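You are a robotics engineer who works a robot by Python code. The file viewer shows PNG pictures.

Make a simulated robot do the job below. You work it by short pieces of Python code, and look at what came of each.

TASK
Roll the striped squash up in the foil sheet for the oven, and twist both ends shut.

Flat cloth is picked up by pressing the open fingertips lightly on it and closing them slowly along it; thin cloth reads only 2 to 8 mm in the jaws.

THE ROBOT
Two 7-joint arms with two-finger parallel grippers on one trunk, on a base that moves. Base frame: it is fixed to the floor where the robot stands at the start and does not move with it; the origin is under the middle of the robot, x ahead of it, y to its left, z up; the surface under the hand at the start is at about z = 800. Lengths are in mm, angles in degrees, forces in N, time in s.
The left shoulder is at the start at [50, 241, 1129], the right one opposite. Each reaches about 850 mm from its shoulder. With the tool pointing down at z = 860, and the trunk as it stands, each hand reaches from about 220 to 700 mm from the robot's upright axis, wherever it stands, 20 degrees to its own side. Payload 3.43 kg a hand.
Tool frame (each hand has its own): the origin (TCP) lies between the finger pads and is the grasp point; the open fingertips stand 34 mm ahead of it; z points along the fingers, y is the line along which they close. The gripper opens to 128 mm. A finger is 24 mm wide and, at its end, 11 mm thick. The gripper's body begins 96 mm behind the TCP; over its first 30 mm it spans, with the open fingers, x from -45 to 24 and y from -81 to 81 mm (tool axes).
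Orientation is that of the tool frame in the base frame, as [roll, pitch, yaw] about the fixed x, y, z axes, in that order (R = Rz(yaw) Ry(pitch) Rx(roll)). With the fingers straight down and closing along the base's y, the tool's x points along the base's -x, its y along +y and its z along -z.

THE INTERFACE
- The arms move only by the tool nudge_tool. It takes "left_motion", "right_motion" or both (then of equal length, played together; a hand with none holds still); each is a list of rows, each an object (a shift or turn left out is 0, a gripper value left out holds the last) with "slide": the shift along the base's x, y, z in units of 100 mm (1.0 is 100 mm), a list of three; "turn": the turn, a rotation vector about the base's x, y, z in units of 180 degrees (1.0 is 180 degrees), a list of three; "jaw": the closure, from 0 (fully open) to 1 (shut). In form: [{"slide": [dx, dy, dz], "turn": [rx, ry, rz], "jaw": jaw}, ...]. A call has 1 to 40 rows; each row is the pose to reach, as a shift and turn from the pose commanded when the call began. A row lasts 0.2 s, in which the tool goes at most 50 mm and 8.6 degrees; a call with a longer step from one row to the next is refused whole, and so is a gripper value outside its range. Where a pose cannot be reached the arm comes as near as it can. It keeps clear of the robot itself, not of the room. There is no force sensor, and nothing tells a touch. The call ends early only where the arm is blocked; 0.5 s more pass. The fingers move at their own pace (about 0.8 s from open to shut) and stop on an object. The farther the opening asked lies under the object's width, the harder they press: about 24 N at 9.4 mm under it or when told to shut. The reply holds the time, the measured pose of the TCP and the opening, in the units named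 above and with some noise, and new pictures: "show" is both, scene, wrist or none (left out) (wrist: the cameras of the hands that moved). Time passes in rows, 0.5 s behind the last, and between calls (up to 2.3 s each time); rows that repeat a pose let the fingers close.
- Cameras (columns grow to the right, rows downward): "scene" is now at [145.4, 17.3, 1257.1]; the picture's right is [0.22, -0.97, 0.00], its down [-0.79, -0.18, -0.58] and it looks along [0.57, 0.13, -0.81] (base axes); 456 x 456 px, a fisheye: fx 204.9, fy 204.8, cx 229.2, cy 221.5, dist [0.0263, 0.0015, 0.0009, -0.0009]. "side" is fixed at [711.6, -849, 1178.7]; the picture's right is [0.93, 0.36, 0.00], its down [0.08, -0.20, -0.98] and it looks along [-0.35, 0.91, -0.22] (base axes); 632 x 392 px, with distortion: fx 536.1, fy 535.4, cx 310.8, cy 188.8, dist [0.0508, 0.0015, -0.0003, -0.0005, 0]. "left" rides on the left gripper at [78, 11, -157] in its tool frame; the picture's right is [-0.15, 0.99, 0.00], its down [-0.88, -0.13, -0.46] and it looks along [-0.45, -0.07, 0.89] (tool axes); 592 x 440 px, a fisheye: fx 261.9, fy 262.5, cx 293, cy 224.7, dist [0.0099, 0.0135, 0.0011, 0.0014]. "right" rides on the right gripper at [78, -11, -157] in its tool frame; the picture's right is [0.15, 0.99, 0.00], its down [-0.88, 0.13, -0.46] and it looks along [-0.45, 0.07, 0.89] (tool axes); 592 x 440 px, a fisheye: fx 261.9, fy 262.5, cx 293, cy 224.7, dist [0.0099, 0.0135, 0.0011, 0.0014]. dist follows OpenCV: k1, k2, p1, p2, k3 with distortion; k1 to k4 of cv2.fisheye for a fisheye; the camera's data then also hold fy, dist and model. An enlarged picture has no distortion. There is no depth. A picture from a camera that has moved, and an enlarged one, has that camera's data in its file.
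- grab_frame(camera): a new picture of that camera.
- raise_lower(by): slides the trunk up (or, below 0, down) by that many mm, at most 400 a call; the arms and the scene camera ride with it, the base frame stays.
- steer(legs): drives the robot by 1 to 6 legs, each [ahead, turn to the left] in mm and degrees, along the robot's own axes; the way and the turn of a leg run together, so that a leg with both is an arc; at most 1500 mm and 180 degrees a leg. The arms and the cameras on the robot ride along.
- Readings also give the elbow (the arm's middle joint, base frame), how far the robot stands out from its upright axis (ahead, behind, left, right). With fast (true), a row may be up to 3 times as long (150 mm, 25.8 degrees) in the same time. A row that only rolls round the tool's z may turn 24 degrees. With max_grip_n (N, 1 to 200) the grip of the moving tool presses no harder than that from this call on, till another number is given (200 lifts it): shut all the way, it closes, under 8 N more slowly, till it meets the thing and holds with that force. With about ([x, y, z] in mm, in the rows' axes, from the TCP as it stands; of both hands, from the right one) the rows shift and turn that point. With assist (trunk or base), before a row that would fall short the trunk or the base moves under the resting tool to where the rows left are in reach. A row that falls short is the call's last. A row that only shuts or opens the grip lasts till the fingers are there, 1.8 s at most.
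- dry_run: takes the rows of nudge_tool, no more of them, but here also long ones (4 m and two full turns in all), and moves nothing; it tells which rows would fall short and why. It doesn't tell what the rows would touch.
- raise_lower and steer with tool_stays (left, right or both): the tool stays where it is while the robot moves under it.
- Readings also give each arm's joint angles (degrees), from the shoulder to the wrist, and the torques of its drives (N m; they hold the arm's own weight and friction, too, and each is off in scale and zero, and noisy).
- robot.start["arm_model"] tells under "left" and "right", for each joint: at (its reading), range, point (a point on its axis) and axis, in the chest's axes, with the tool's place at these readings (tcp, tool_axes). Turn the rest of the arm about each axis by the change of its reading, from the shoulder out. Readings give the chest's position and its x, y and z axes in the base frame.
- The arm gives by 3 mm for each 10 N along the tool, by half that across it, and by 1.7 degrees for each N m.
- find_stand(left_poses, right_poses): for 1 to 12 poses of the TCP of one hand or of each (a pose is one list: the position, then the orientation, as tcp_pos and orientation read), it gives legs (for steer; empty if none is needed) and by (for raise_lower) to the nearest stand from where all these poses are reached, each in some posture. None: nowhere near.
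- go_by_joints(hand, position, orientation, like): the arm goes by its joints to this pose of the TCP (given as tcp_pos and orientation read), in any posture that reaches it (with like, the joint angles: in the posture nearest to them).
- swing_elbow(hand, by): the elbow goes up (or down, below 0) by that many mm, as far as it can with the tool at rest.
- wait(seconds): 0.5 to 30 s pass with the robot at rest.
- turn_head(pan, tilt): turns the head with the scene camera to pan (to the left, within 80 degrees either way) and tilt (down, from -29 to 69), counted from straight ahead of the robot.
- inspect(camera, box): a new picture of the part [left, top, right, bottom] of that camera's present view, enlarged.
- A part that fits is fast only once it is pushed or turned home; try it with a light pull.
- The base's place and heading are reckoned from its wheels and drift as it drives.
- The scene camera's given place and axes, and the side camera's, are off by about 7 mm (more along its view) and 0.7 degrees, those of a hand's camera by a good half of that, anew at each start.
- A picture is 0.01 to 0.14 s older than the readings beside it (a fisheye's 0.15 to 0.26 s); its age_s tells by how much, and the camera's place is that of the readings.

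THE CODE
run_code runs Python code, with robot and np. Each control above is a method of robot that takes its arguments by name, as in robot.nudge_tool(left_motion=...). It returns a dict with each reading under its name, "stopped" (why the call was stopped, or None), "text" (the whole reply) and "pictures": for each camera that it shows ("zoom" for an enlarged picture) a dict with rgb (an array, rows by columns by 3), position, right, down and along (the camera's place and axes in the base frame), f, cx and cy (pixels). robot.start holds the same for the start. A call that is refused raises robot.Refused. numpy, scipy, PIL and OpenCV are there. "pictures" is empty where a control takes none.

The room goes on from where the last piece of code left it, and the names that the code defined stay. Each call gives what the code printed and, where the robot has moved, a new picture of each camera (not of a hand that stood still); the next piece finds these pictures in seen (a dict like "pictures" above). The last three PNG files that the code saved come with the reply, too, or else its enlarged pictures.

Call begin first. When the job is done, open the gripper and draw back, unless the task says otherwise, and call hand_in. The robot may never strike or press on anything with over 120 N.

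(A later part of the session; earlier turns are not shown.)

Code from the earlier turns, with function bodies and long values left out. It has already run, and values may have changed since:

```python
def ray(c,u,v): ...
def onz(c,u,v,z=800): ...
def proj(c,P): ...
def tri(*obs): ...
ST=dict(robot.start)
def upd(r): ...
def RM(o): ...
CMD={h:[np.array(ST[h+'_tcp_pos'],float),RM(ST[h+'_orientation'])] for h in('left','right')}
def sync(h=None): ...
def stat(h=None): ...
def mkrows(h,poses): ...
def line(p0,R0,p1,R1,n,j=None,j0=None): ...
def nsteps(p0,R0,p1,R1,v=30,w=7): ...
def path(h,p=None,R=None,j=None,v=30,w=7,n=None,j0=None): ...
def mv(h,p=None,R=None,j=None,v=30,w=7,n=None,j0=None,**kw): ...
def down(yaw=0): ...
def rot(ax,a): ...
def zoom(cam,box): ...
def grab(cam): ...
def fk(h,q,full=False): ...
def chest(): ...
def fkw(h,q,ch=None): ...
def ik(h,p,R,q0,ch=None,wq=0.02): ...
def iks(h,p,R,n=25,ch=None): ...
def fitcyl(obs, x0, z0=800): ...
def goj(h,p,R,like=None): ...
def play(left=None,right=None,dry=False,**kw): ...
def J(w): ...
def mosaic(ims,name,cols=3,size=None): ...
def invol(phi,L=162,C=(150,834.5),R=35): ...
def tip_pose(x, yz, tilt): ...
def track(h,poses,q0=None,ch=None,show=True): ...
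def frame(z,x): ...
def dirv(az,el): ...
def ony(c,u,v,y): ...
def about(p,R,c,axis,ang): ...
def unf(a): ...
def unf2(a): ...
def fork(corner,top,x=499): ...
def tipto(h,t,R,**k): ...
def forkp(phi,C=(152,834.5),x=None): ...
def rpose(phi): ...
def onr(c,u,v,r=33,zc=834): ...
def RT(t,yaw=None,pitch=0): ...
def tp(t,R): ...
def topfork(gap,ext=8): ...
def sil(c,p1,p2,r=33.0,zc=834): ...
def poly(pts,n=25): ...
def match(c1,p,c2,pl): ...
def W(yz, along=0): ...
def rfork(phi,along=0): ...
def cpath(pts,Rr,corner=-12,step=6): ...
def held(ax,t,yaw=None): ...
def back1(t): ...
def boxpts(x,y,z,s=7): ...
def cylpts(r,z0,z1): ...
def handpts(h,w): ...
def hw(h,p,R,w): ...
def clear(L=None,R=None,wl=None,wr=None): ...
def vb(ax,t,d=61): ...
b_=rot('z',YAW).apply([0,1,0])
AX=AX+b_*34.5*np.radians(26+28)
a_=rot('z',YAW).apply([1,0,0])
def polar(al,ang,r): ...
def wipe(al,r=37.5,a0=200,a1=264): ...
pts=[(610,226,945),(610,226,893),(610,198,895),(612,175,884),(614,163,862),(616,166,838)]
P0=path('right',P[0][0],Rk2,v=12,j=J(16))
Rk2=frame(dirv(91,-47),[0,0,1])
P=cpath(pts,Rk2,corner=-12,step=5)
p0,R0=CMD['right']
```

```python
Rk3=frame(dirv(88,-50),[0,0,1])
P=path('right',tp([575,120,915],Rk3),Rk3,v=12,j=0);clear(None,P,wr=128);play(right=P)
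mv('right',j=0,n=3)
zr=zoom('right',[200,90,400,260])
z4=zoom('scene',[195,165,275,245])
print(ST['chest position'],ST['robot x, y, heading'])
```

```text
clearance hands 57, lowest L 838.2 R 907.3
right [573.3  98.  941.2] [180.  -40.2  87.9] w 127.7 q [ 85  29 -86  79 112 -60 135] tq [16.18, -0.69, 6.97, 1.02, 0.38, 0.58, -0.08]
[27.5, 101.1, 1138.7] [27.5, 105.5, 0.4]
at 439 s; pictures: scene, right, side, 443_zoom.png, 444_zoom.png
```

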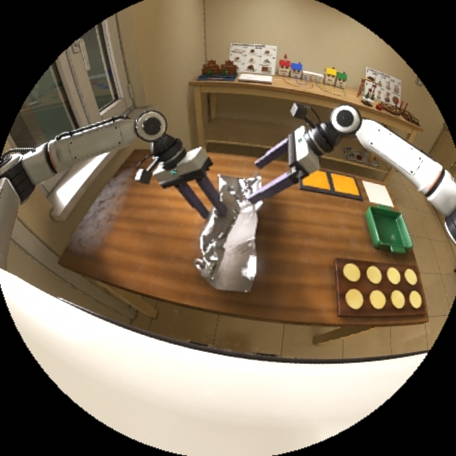

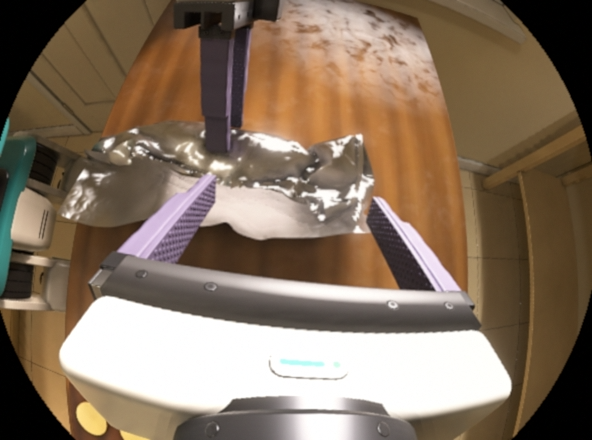

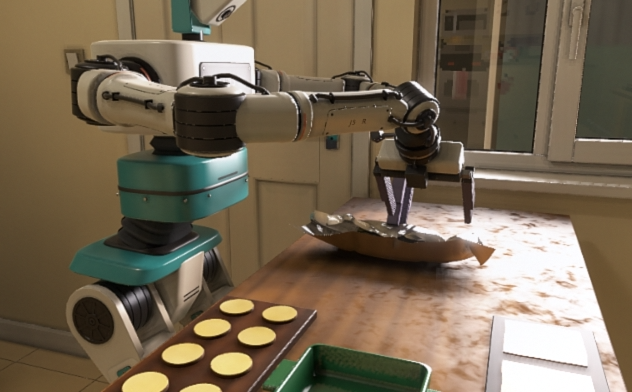

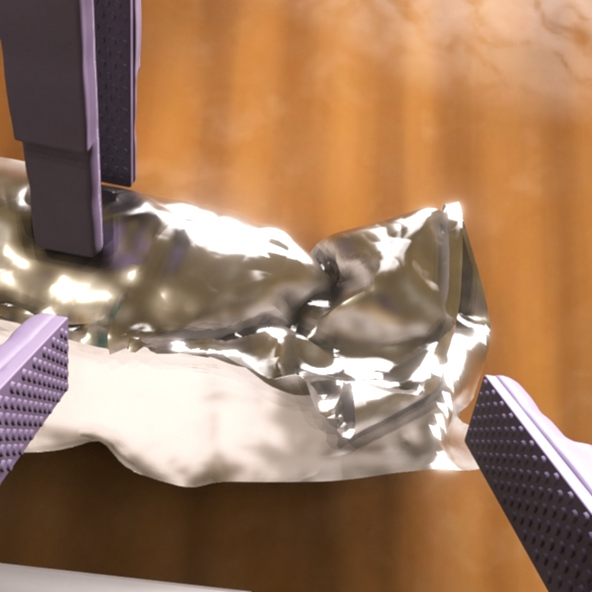

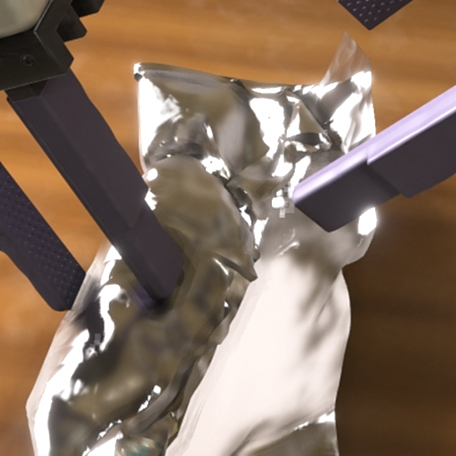

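```python
Rk=frame(dirv(88,-40),[0,0,1])
mv('right',[500,-150,1000],Rk,v=20)
P=[vb(AX-b_*34.5*np.radians(t+28),t,56) for t in np.arange(-25,33,3)]
clear(P);play(left=P);stat('left')
AX=AX-b_*34.5*np.radians(32+28);print(AX)
zr=zoom('right',[170,20,420,200])
zl=zoom('left',[170,60,430,320])
z1=zoom('side',[270,170,520,320])
```

```text
right [ 502.2 -150.4 1000.1] [-179.7  -50.    87.8] w 127.7 q [ 78  69 -72  90 132 -77 110] tq [11.64, 1.31, 6.55, 0.73, 0.65, 0.21, -0.05]
clearance hands 94, lowest L 835.5 R 969.0
left [488.9 130.6 883.7] [147.9   0.3 175.3] w 44.2 q [  97   -9 -111   69   94 -103   69] tq [13.71, 2.29, 3.42, -0.01, -0.16, -0.5, 0.07]
[491.7 160.4 834.5]
at 447 s; pictures: scene, right, left, side, 448_zoom.png, 449_zoom.png, 450_zoom.png
```

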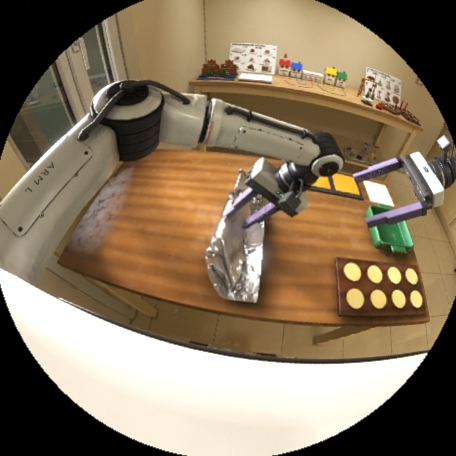

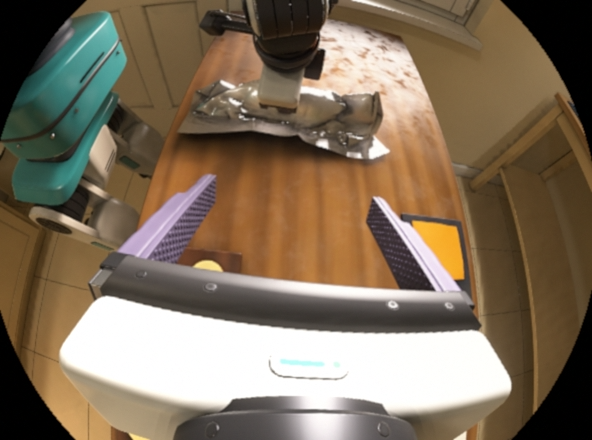

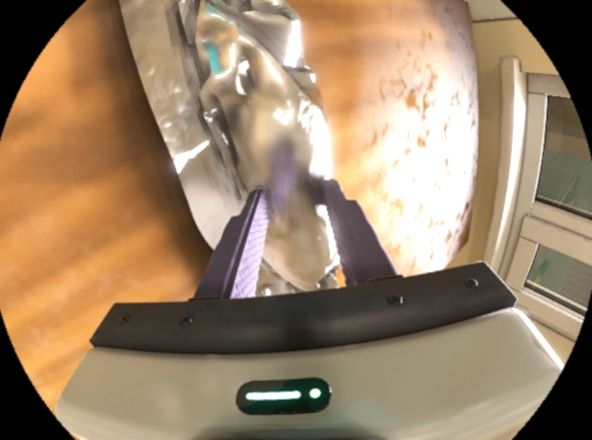

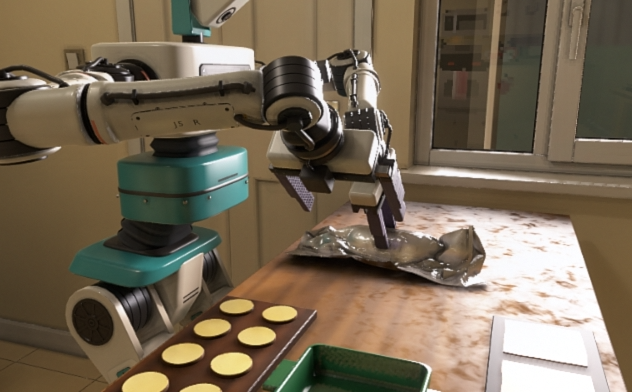

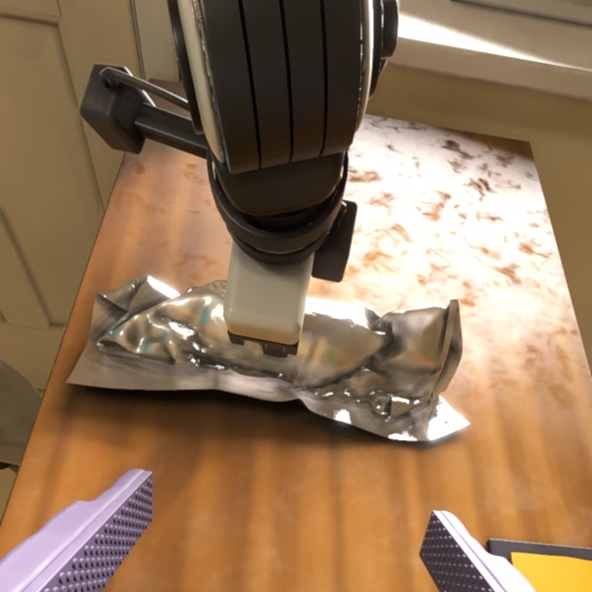

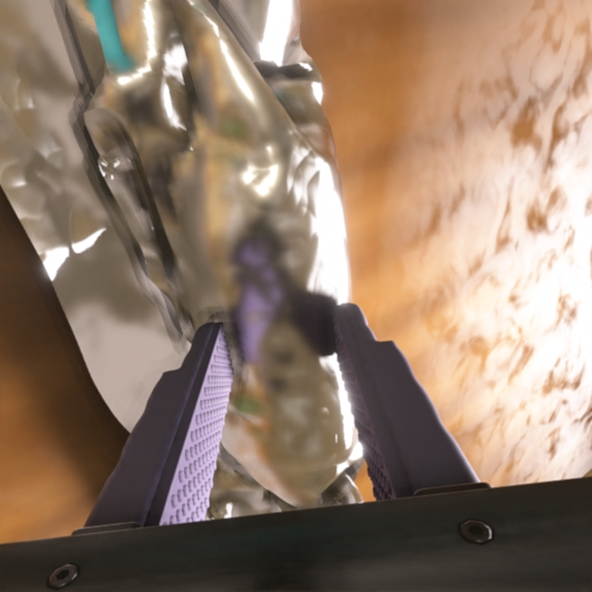

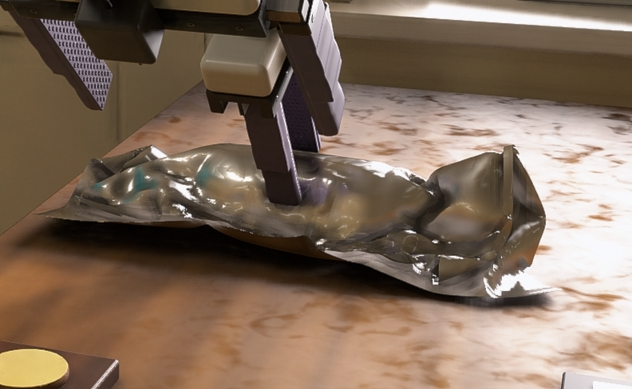

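```python
def grip(h,ax,t,d=27,wo=88,look=True,high=110):
    R=RT(t);z=R.apply([0,0,1])
    mv(h,np.array(ax)-high*z,R,v=12,w=6,j=J(wo))
    mv(h,np.array(ax)-65*z,R,v=10)
    mv(h,np.array(ax)-d*z,R,v=6)
    im=zoom(h,[170,60,430,320])['rgb'] if look else None
    mv(h,j=J(72),j0=J(wo),n=5);mv(h,j=J(58),j0=J(72),n=6)
    return im
def lift_off(h,dist=45):
    p0,R0=CMD[h];mv(h,p0-dist*R0.apply([0,0,1]),v=8)
lift_off('left',45)
mv('left',vb(AX,-26,105)[0],RT(-26),v=12,w=5,j=J(88))
zl=zoom('left',[170,60,430,320])
print(proj(zl,[AX+rot('x',-26).apply([0,s,0])+a_*al for al in(-40,40) for s in(-35,35)]))
```

```text
left [487.  107.4 920. ] [148.    0.2 175.2] w 43.9 q [ 100  -13 -107   64   96 -107   68] tq [14.48, 1.61, 3.96, -0.97, -0.26, -0.75, -0.02]
left [495.3 207.4 929.4] [-154.1    0.1  174.9] w 88.1 q [ 88  43 -87  98 106 -72  47] tq [14.07, 0.43, 5.81, 0.86, 0.26, 0.12, 0.1]
[[203.3 242.4]
 [331.  211.4]
 [231.7 374.4]
 [343.9 350.6]]
at 451 s; pictures: scene, left, side, 454_zoom.png
```

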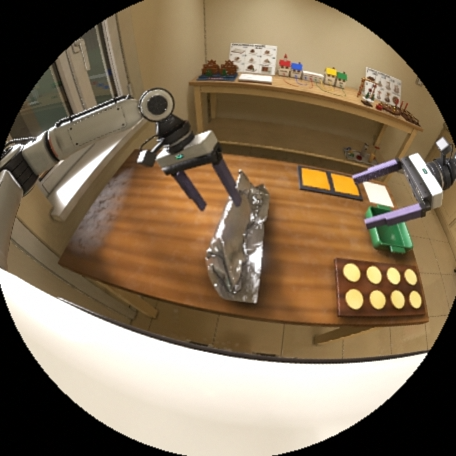

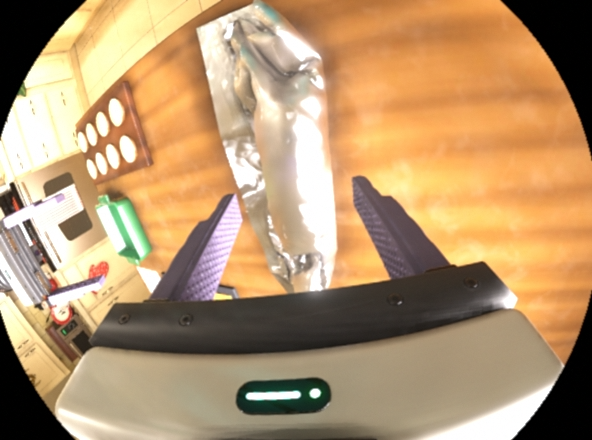

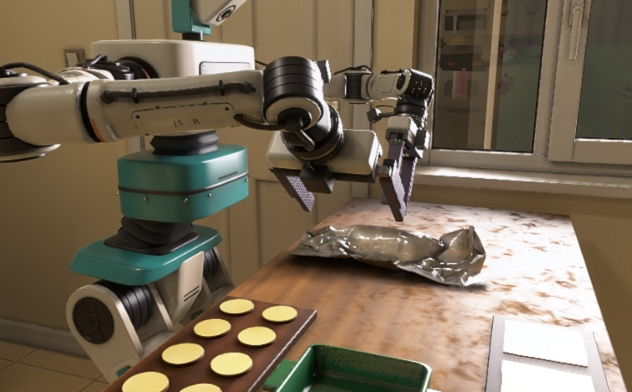

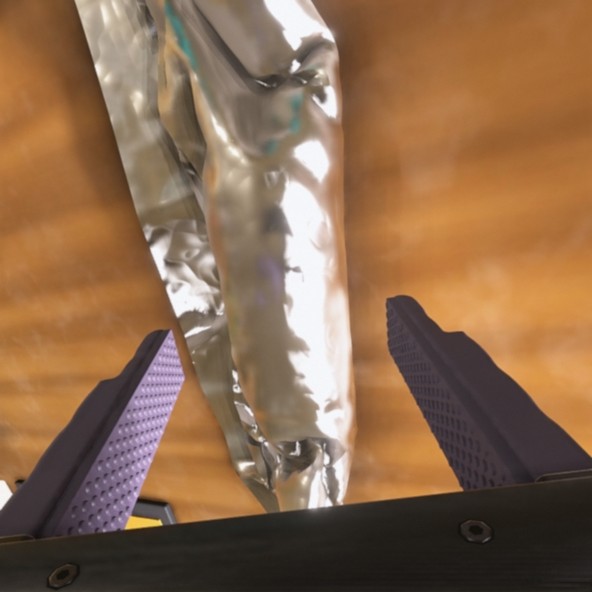

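```python
AX=np.array([492,165,834.5]);YAW=-6;b_=rot('z',YAW).apply([0,1,0])
im=grip('left',AX,-26,high=100)
def roll(h,ax0,t0,t1,ax1,d=27):
    n=int(np.ceil(abs(t1-t0)/3));P=[]
    for i in range(1,n+1):
        s=i/n;t=t0+(t1-t0)*s;P.append(vb(np.array(ax0)+(np.array(ax1)-ax0)*s,t,d))
    clear(*((P,None) if h=='left' else (None,P)));play(**{h:P});stat(h)
roll('left',AX,-26,30,AX-b_*8)
AX=AX-b_*8
zl=zoom('left',[170,60,430,320])
z1=zoom('side',[270,170,520,320])
mosaic([im,zl['rgb'],z1['rgb']],'a.png',2)
```

```text
left [496.5 208.7 924.4] [-154.1    0.   174. ] w 88.1 q [ 87  43 -87  98 106 -72  46] tq [13.66, 0.42, 5.85, 1.26, 0.24, 0.15, 0.07]
left [494.1 192.3 894.2] [-154.1    0.   174. ] w 88.1 q [ 84  41 -88  97 103 -69  46] tq [13.83, 0.67, 5.93, 1.29, 0.22, 0.26, 0.09]
left [492.1 177.2 860.1] [-154.1    0.   174. ] w 88.1 q [ 80  38 -89  96  99 -66  47] tq [13.98, 0.71, 5.9, 2.16, 0.23, 0.21, 0.08]
left [492.  177.1 860.1] [-154.1    0.   174. ] w 72.0 q [ 80  38 -89  96  99 -66  47] tq [14.08, 0.99, 5.95, 1.81, 0.27, 0.2, 0.06]
left [492.  176.8 860.1] [-154.1    0.   174. ] w 67.4 q [ 80  38 -89  96  99 -66  47] tq [14.01, 0.7, 5.93, 1.73, 0.26, 0.16, 0.03]
clearance hands 109, lowest L 806.1 R 969.0
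left [490.  141.4 858.9] [150.1   0.1 174.1] w 66.6 q [  94   -5 -109   72   89 -101   70] tq [12.8, 2.03, 2.83, -0.14, -0.2, -0.81, -0.01]
at 463 s; pictures: scene, left, side, a.png
```

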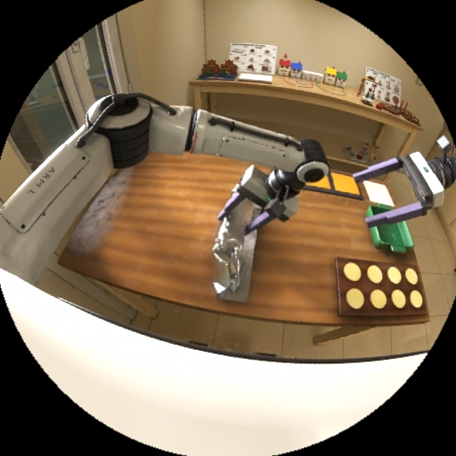

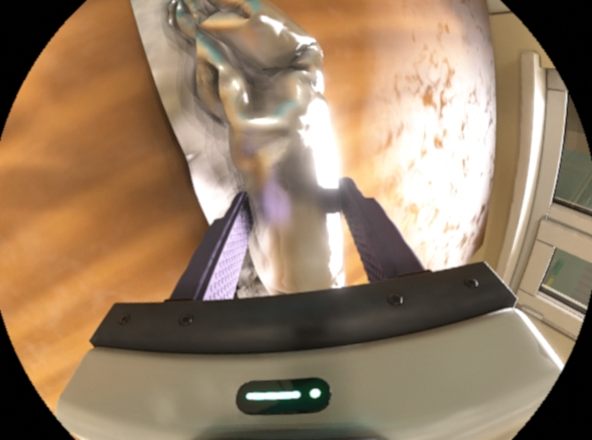

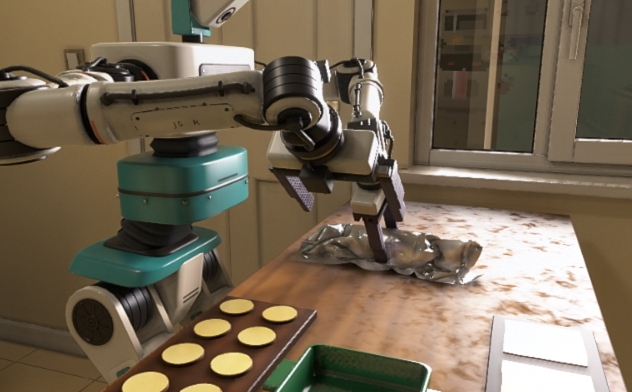

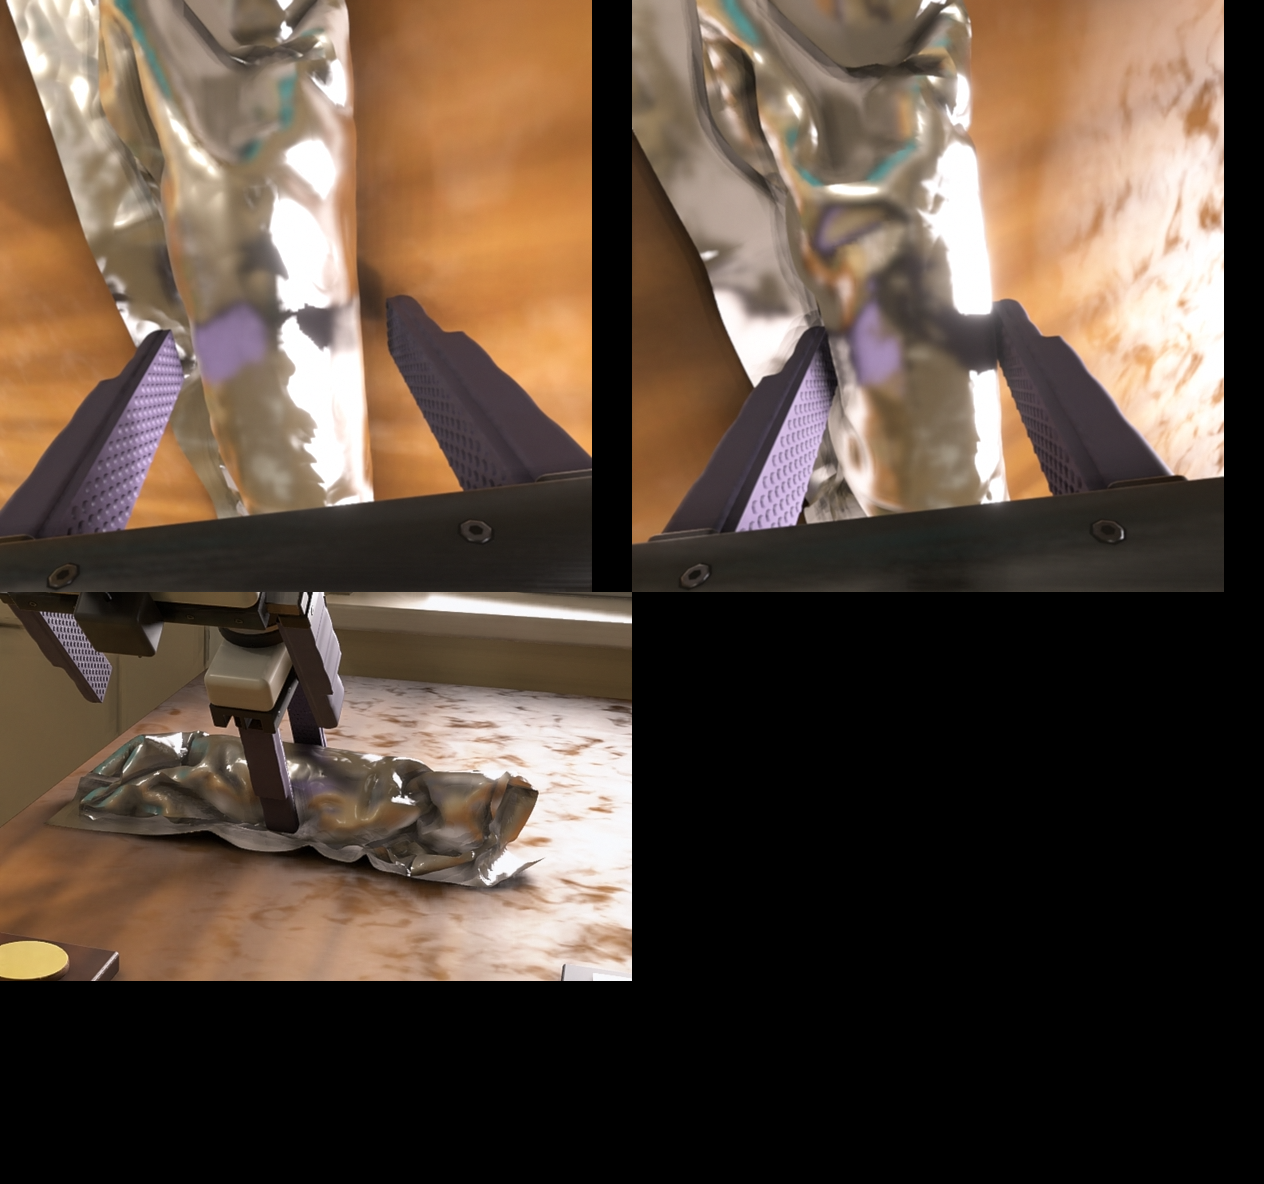

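```python
def release(h,wo=84,dist=70):
    mv(h,j=J(74),j0=J(58),n=4);mv(h,j=J(wo),j0=J(74),n=2);lift_off(h,dist)
def stroke(t0=-26,t1=30,dy=2,z1_=834.5):
    global AX
    im=grip('left',AX,t0,high=100)
    ax1=AX-b_*dy;ax1[2]=z1_
    roll('left',AX,t0,t1,ax1);AX=ax1
    zl=zoom('left',[170,60,430,320]);z1=zoom('side',[270,170,520,320])
    return [im,zl['rgb'],z1['rgb']]
release('left')
ims=stroke()
mosaic(ims,'a.png',2)
```

```text
left [489.1 142.7 858.9] [150.    0.1 174.2] w 73.7 q [  94   -5 -109   72   89 -101   70] tq [14.78, 1.17, 4.47, 0.11, -0.24, -0.61, 0.04]
left [489.1 142.7 858.9] [150.    0.1 174.2] w 84.1 q [  94   -5 -109   72   89 -101   70] tq [14.88, 1.13, 4.29, 0.04, -0.24, -0.65, 0.02]
left [485.6 108.3 919.2] [150.    0.1 174.2] w 84.1 q [  98  -10 -104   67   92 -107   68] tq [14.07, 1.36, 4.12, -0.51, -0.3, -0.72, -0.03]
left [496.  201.2 925.6] [-153.7    0.2  173.8] w 87.9 q [ 87  42 -86  98 105 -72  46] tq [14.07, 0.42, 5.83, 1.27, 0.19, 0.14, 0.1]
left [494.6 185.5 891.9] [-153.9    0.   174. ] w 87.9 q [ 83  40 -87  97 102 -69  47] tq [13.74, 0.92, 5.91, 1.82, 0.18, 0.27, 0.08]
left [491.8 168.3 860.1] [-154.     0.2  173.9] w 87.9 q [ 83  38 -91  97 101 -65  48] tq [13.64, 1.42, 6.01, 1.79, 0.23, 0.26, 0.06]
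left [491.2 169.3 858.6] [-154.     0.1  173.9] w 71.9 q [ 83  37 -91  96 100 -65  48] tq [14.59, 0.14, 6.15, 1.77, 0.32, 0.36, 0.07]
left [492.  169.9 859.2] [-154.3    0.1  173.9] w 67.9 q [ 83  37 -91  96 100 -65  48] tq [14.45, 0.48, 6.06, 1.67, 0.29, 0.24, 0.04]
clearance hands 107, lowest L 806.0 R 969.0
left [489.8 141.3 859.3] [150.1   0.  174.2] w 66.9 q [  94   -6 -109   72   89 -101   70] tq [14.59, 0.99, 4.28, -0.35, -0.22, -0.97, -0.01]
at 480 s; pictures: scene, side, a.png
```

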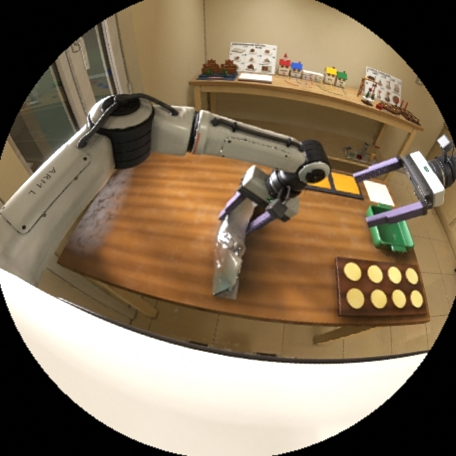

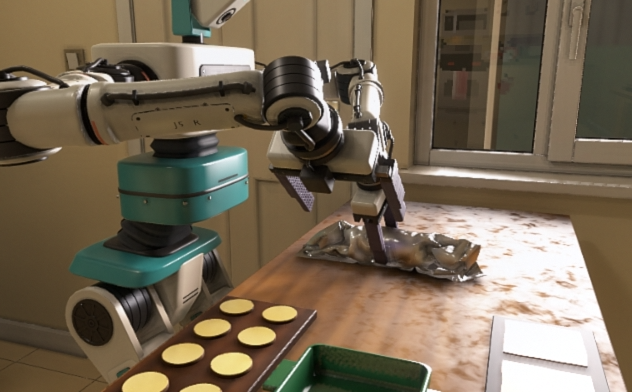

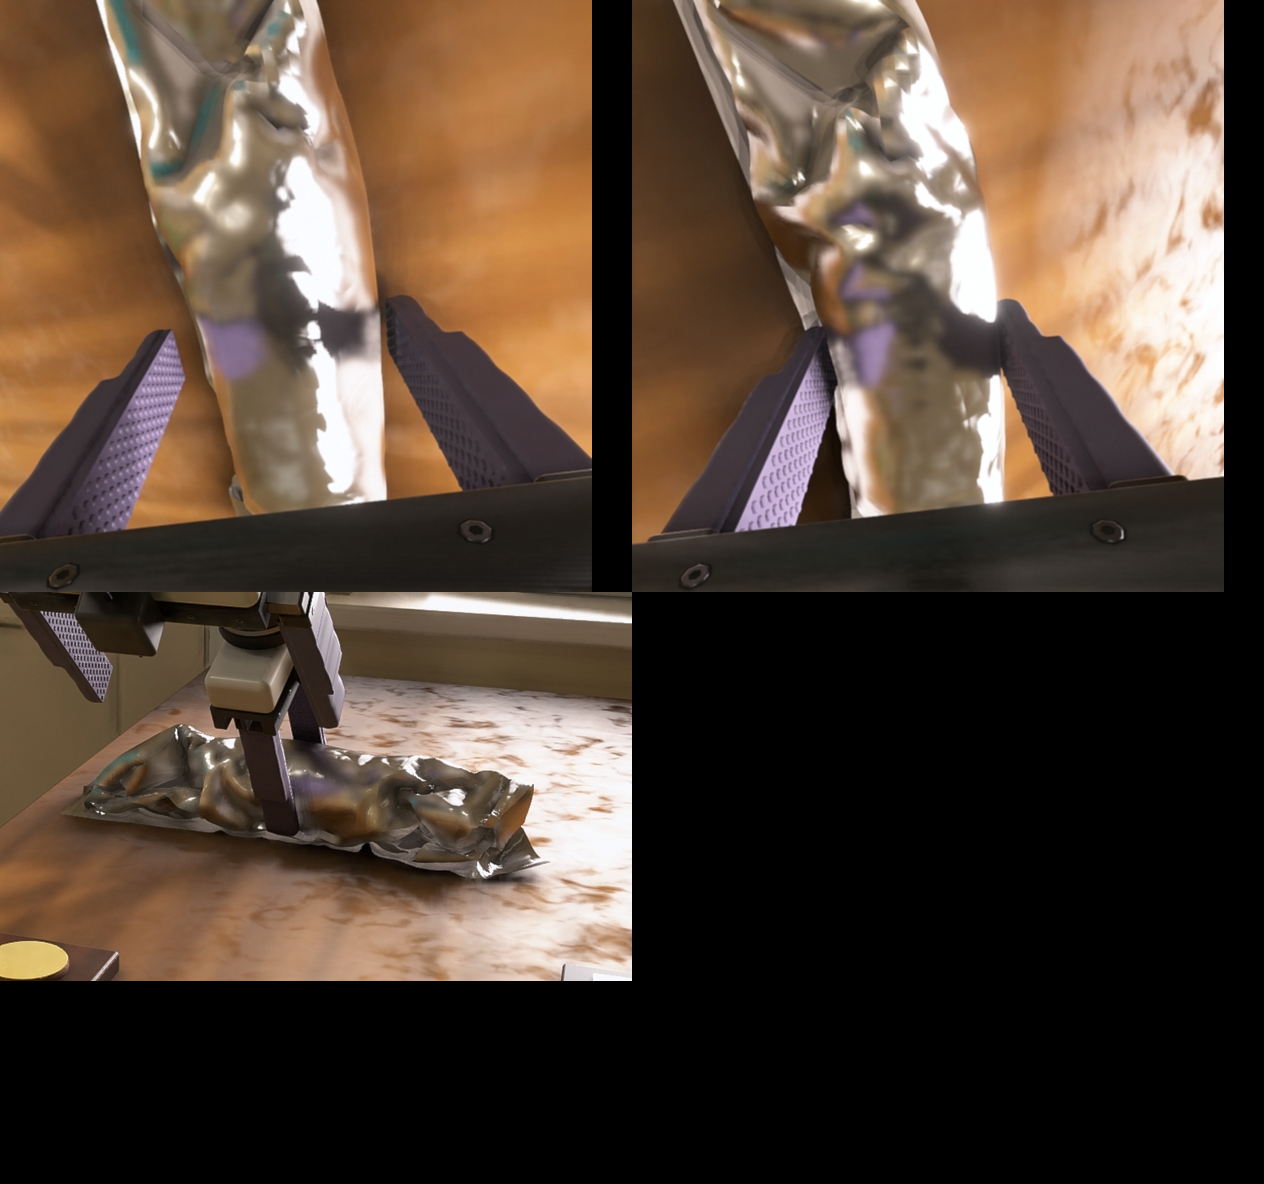

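```python
release('left')
AX=AX+b_*5
ims=stroke(dy=3)
mosaic(ims,'a.png',2)
```

```text
left [489.8 141.5 859.5] [150.1   0.  174.2] w 73.7 q [  94   -5 -109   72   89 -101   70] tq [15.05, 1.32, 4.44, -0.01, -0.24, -0.63, 0.03]
left [489.8 141.6 859.5] [150.1   0.  174.2] w 83.4 q [  94   -5 -109   72   89 -101   70] tq [14.85, 1.1, 4.39, -0.04, -0.25, -0.65, 0.03]
left [484.5 106.4 918.7] [150.1   0.  174.2] w 83.4 q [ 100  -11 -105   67   95 -106   68] tq [14.17, 1.8, 3.95, -0.48, -0.28, -0.61, 0.04]
left [495.6 203.7 924.3] [-153.9    0.1  173.8] w 87.7 q [ 87  42 -85  98 106 -74  46] tq [13.8, 0.7, 6.31, 1.11, 0.38, 0.29, 0.01]
left [493.7 187.4 894.5] [-154.1    0.1  174. ] w 87.7 q [ 84  40 -87  97 102 -70  47] tq [13.6, 0.44, 5.8, 1.46, 0.19, 0.3, 0.1]
left [493.6 171.6 858.8] [-154.1    0.   173.9] w 87.7 q [ 80  38 -88  96  99 -67  48] tq [13.63, 1.32, 5.89, 2.13, 0.17, 0.3, 0.09]
left [493.3 171.6 858.7] [-154.1    0.   173.9] w 72.0 q [ 80  38 -88  96  99 -67  48] tq [13.97, 1.04, 5.96, 1.85, 0.24, 0.2, 0.04]
left [493.4 171.3 858.8] [-154.1    0.   173.9] w 67.3 q [ 80  38 -88  96  99 -67  48] tq [14.05, 1.07, 5.93, 1.85, 0.24, 0.16, 0.05]
clearance hands 109, lowest L 806.1 R 969.0
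left [490.2 144.7 858.1] [150.1  -0.1 174.2] w 66.7 q [  94   -5 -108   73   90 -102   69] tq [15.85, 1.09, 4.74, -0.36, -0.29, -1.08, -0.01]
at 498 s; pictures: scene, left, side, a.png
```

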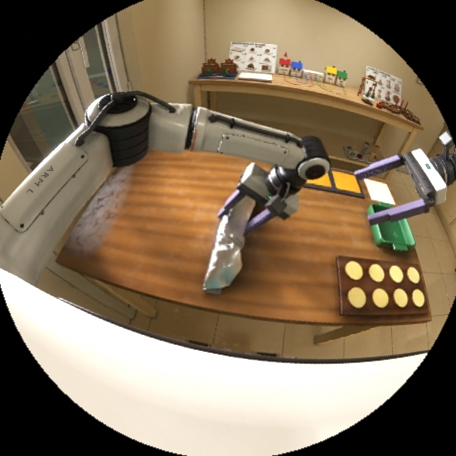

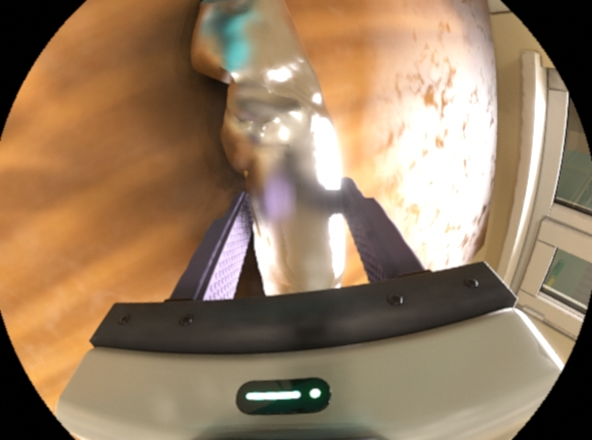

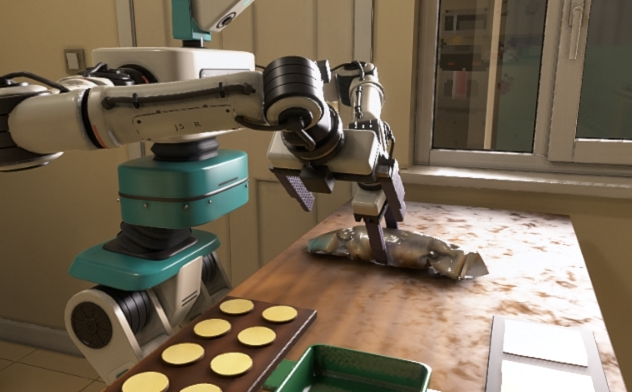

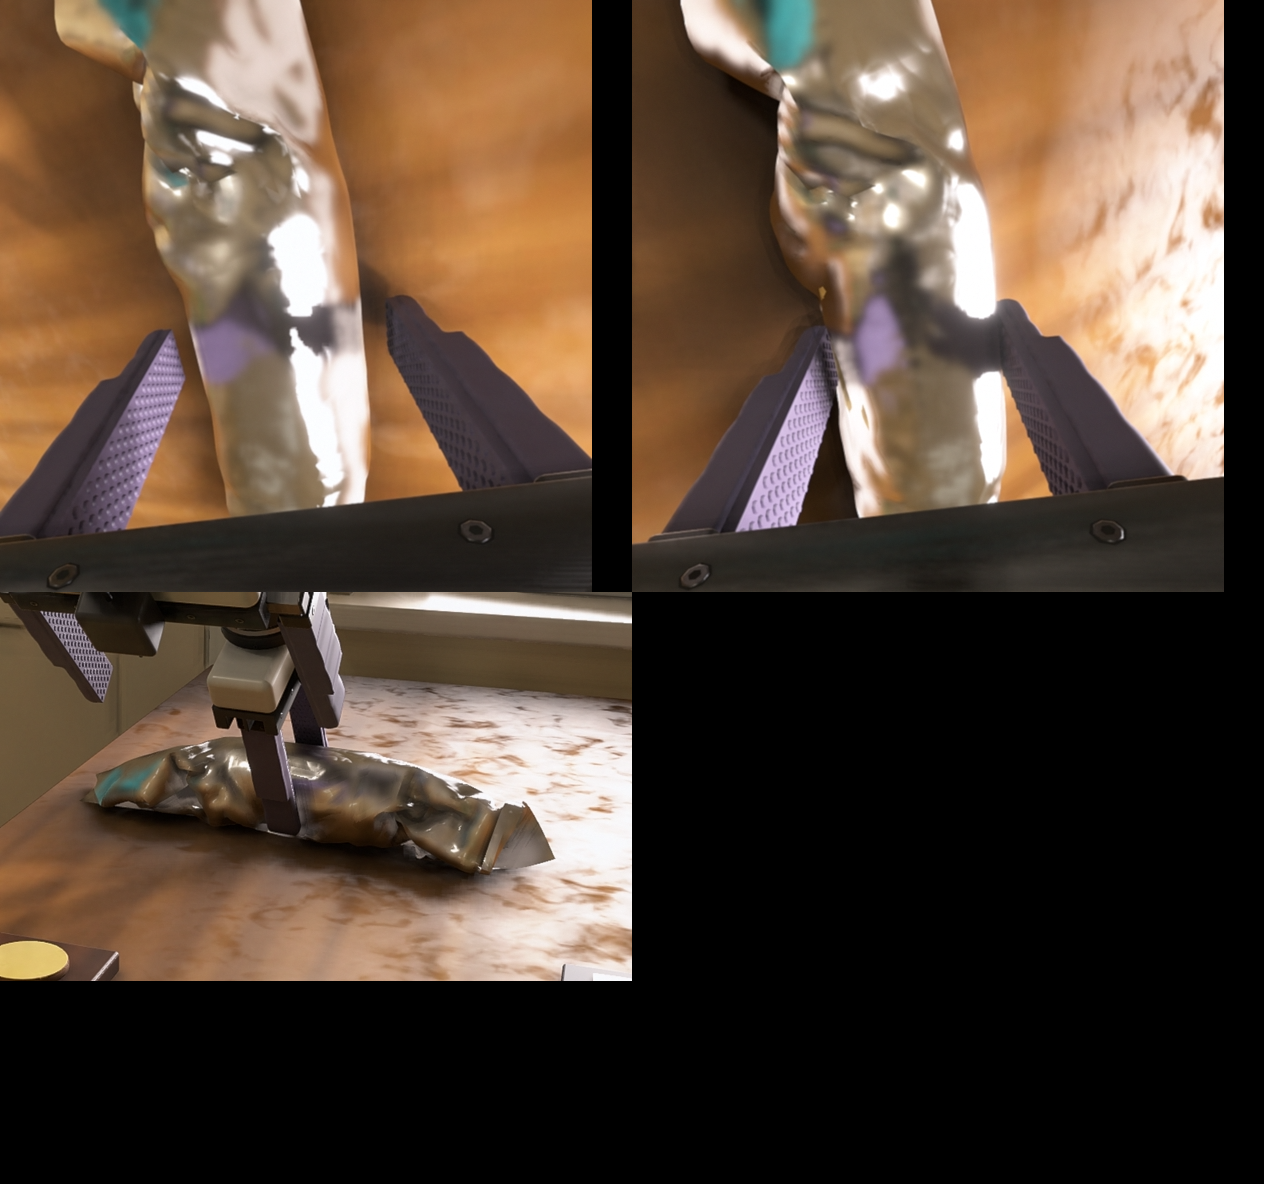

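```python
release('left')
AX=AX+b_*4
ims=stroke(dy=3)
release('left')
mv('left',vb(AX,-55,150)[0],RT(-55),v=15,w=6,j=0)
zl=zoom('left',[150,10,430,330])
z4=zoom('scene',[170,140,320,320])
mosaic([ims[0],ims[2],zl['rgb'],z4['rgb']],'a.png',2)
```

```text
left [490.  144.1 857.8] [150.1  -0.1 174.2] w 73.9 q [  94   -5 -108   72   90 -102   69] tq [14.64, 1.26, 4.45, -0.03, -0.25, -0.6, 0.03]
left [489.9 144.1 857.8] [150.4  -0.2 174.2] w 84.4 q [  94   -5 -108   72   90 -102   69] tq [14.89, 0.87, 4.36, -0.05, -0.25, -0.64, 0.02]
left [485.8 110.5 918.7] [150.4  -0.2 174.2] w 84.4 q [ 101  -10 -106   67   96 -106   68] tq [14.52, 1.76, 4.11, -1.07, -0.32, -0.65, -0.01]
left [495.2 204.4 925.5] [-153.9    0.2  173.7] w 88.1 q [ 89  43 -87  98 107 -73  46] tq [14.38, 0.37, 5.89, 0.7, 0.28, 0.11, 0.05]
left [494.8 189.8 894.4] [-154.1    0.1  173.8] w 88.1 q [ 85  40 -88  97 104 -70  47] tq [13.79, 1.34, 5.88, 1.46, 0.24, 0.27, 0.03]
left [492.2 172.6 858.4] [-154.1    0.   173.8] w 88.1 q [ 84  38 -92  96 102 -65  48] tq [14.35, 0.97, 5.89, 1.5, 0.18, 0.27, 0.1]
left [492.2 172.7 858.5] [-154.1    0.   173.8] w 72.3 q [ 84  38 -92  96 102 -65  48] tq [14.17, 0.91, 6.03, 1.61, 0.27, 0.23, 0.05]
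left [493.4 173.2 858.3] [-154.2    0.   173.8] w 67.9 q [ 84  38 -92  96 102 -65  48] tq [14.33, 0.63, 6.05, 1.62, 0.29, 0.26, 0.05]
clearance hands 110, lowest L 806.0 R 969.0
left [488.2 144.2 859.4] [150.1   0.  174. ] w 67.2 q [  96   -5 -110   73   91 -101   69] tq [13.63, 1.72, 3.87, -0.36, -0.09, -0.82, -0.02]
left [488.2 144.6 858.9] [150.    0.1 174.1] w 74.2 q [  96   -5 -110   73   91 -101   69] tq [14.75, 1.17, 4.45, -0.21, -0.26, -0.63, 0.03]
left [488.2 144.6 858.9] [150.    0.1 174.1] w 84.4 q [  96   -5 -110   73   91 -101   69] tq [14.78, 1.34, 4.33, -0.19, -0.26, -0.65, 0.02]
left [486.6 109.3 918.6] [150.    0.1 174.1] w 84.4 q [ 101  -10 -105   67   95 -106   67] tq [14.87, 1.62, 4.27, -0.9, -0.2, -0.72, 0.0]
left [504.2 279.7 921. ] [-124.9    0.1  173.9] w 127.7 q [ 72  57 -76  86 134 -71  10] tq [13.08, 2.35, 5.6, 2.3, 0.73, 0.05, 0.09]
at 524 s; pictures: scene, left, side, a.png
```

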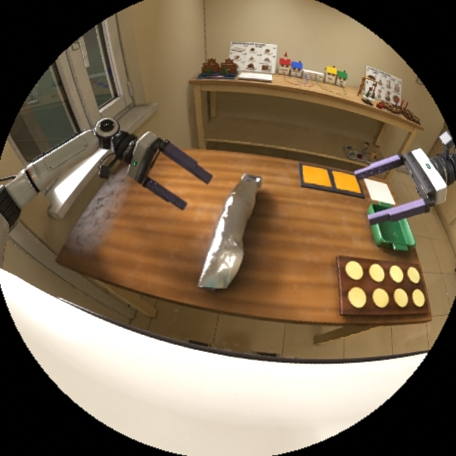

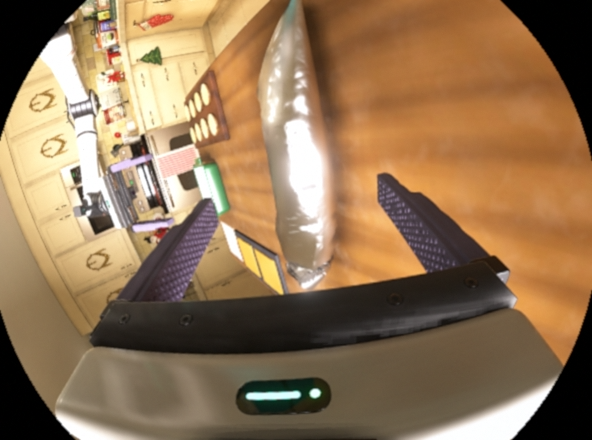

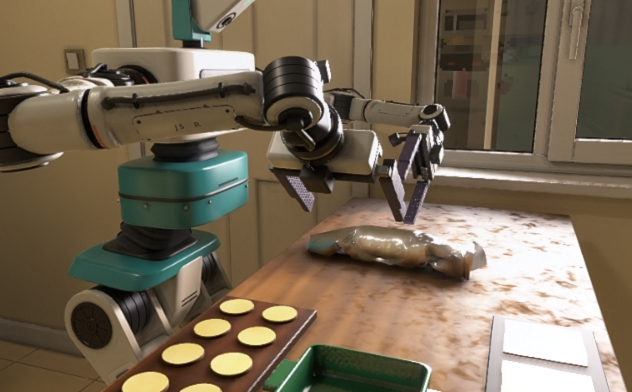

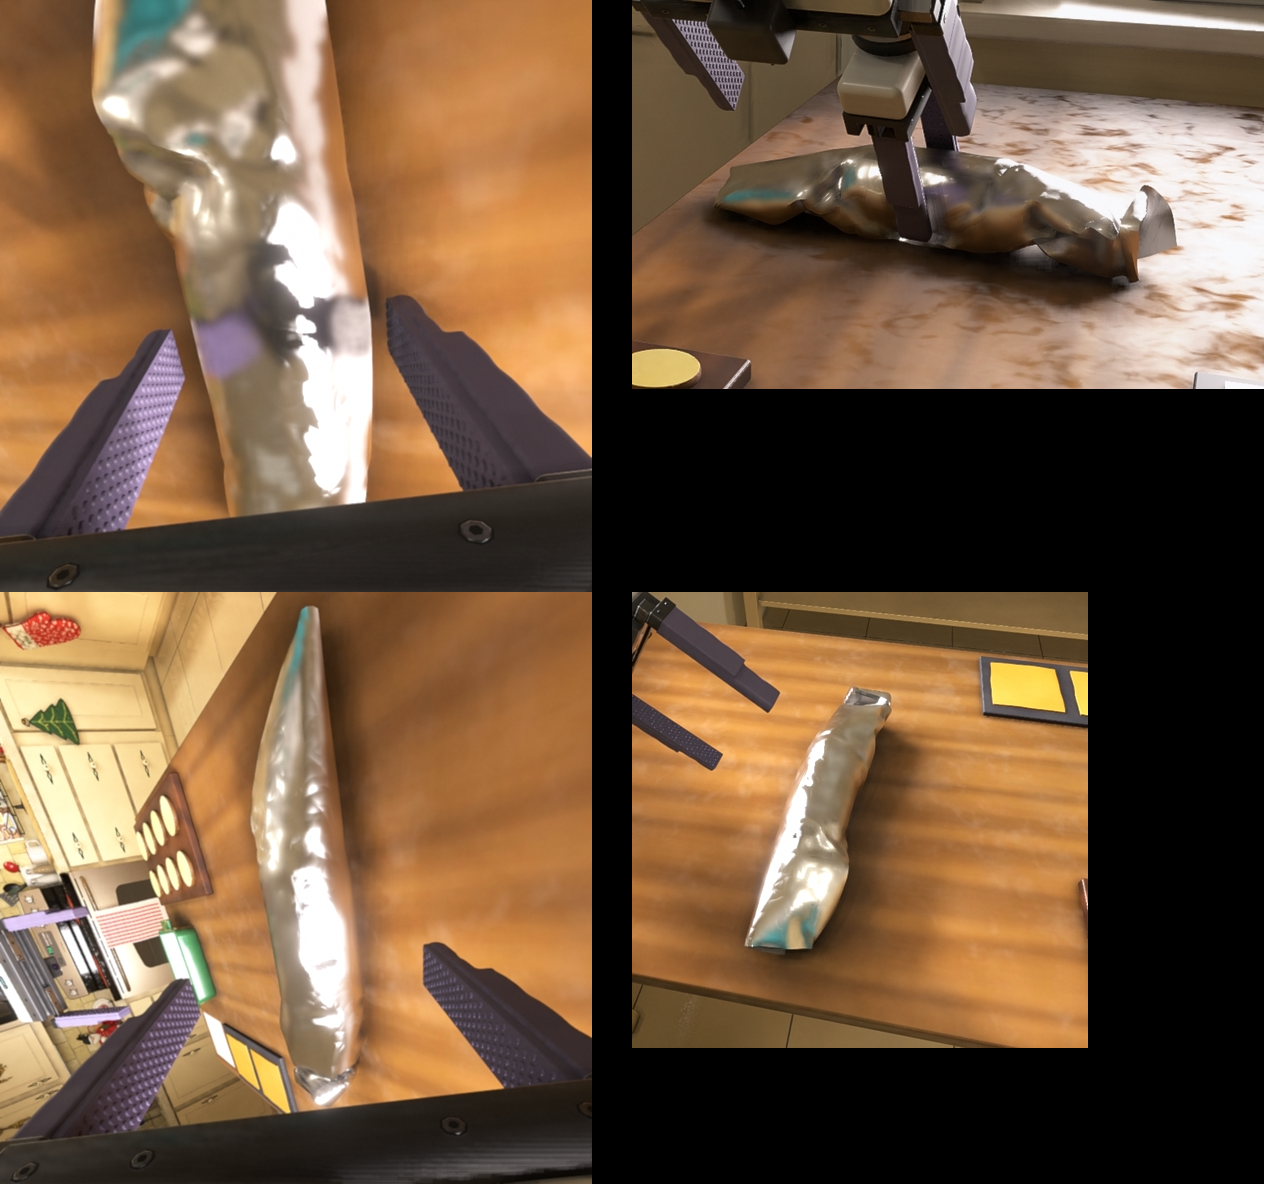

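```python
print('sides',onz(z4,165,195,838),onz(z4,222,205,838),onz(z4,190,140,838),onz(z4,242,150,838))
AX=AX+b_*4;print(AX)
ims=stroke(dy=3)
release('left')
mv('left',vb(AX,-58,150)[0],RT(-58),v=15,w=6,j=0)
zl=zoom('left',[170,10,430,330])
z4=zoom('scene',[170,140,320,320])
z1=zoom('side',[290,200,500,300])
mosaic([ims[0],z1['rgb'],zl['rgb'],z4['rgb']],'a.png',2)
```

```text
sides [507.4 200.  838. ] [504.7 131.3 838. ] [604.5 186.8 838. ] [598.5 117.7 838. ]
[491.7 162.  834.5]
left [495.4 205.4 922.6] [-154.2    0.   173.9] w 87.9 q [ 89  42 -86  97 107 -74  46] tq [13.39, 1.18, 6.09, 1.19, 0.37, 0.28, 0.0]
left [494.  190.2 892.3] [-154.1    0.   173.9] w 87.9 q [ 87  41 -90  97 105 -69  47] tq [13.75, 1.33, 5.96, 1.54, 0.2, 0.27, 0.08]
left [492.4 172.5 858.9] [-154.1    0.   173.9] w 87.9 q [ 84  38 -91  96 102 -66  48] tq [14.01, 1.3, 5.9, 1.91, 0.18, 0.29, 0.09]
left [491.9 172.4 858.7] [-154.1    0.   173.9] w 72.2 q [ 84  38 -91  96 102 -66  48] tq [14.04, 0.97, 6.0, 1.36, 0.3, 0.21, 0.03]
left [491.8 171.8 857.3] [-154.3   -0.2  173.9] w 67.8 q [ 84  38 -91  96 102 -66  48] tq [15.42, 0.37, 6.78, 1.46, 0.36, 0.38, 0.07]
clearance hands 111, lowest L 806.0 R 969.0
left [489.8 144.9 859.5] [150.1  -0.2 174.2] w 67.5 q [  96   -5 -110   73   91 -100   69] tq [14.01, 2.03, 3.67, 0.08, -0.22, -0.51, 0.05]
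left [488.1 145.8 857.3] [150.   -0.1 174.2] w 74.7 q [  95   -5 -110   73   91 -100   70] tq [14.68, 1.4, 4.58, 0.11, -0.17, -0.37, 0.02]
left [488.  145.6 857.3] [150.2   0.  174.2] w 83.6 q [  95   -5 -110   73   91 -100   70] tq [14.77, 1.11, 4.33, -0.21, -0.24, -0.66, 0.03]
left [486.8 110.3 919.2] [150.2   0.  174.2] w 83.6 q [ 100  -10 -104   67   94 -107   68] tq [14.8, 1.76, 4.22, -0.57, -0.29, -0.68, 0.0]
left [505.9 285.  914.6] [-121.9    0.1  173.9] w 127.8 q [ 69  57 -75  84 137 -71   7] tq [13.15, 2.98, 5.86, 1.85, 0.8, -0.08, 0.09]
at 545 s; pictures: scene, left, side, a.png
```

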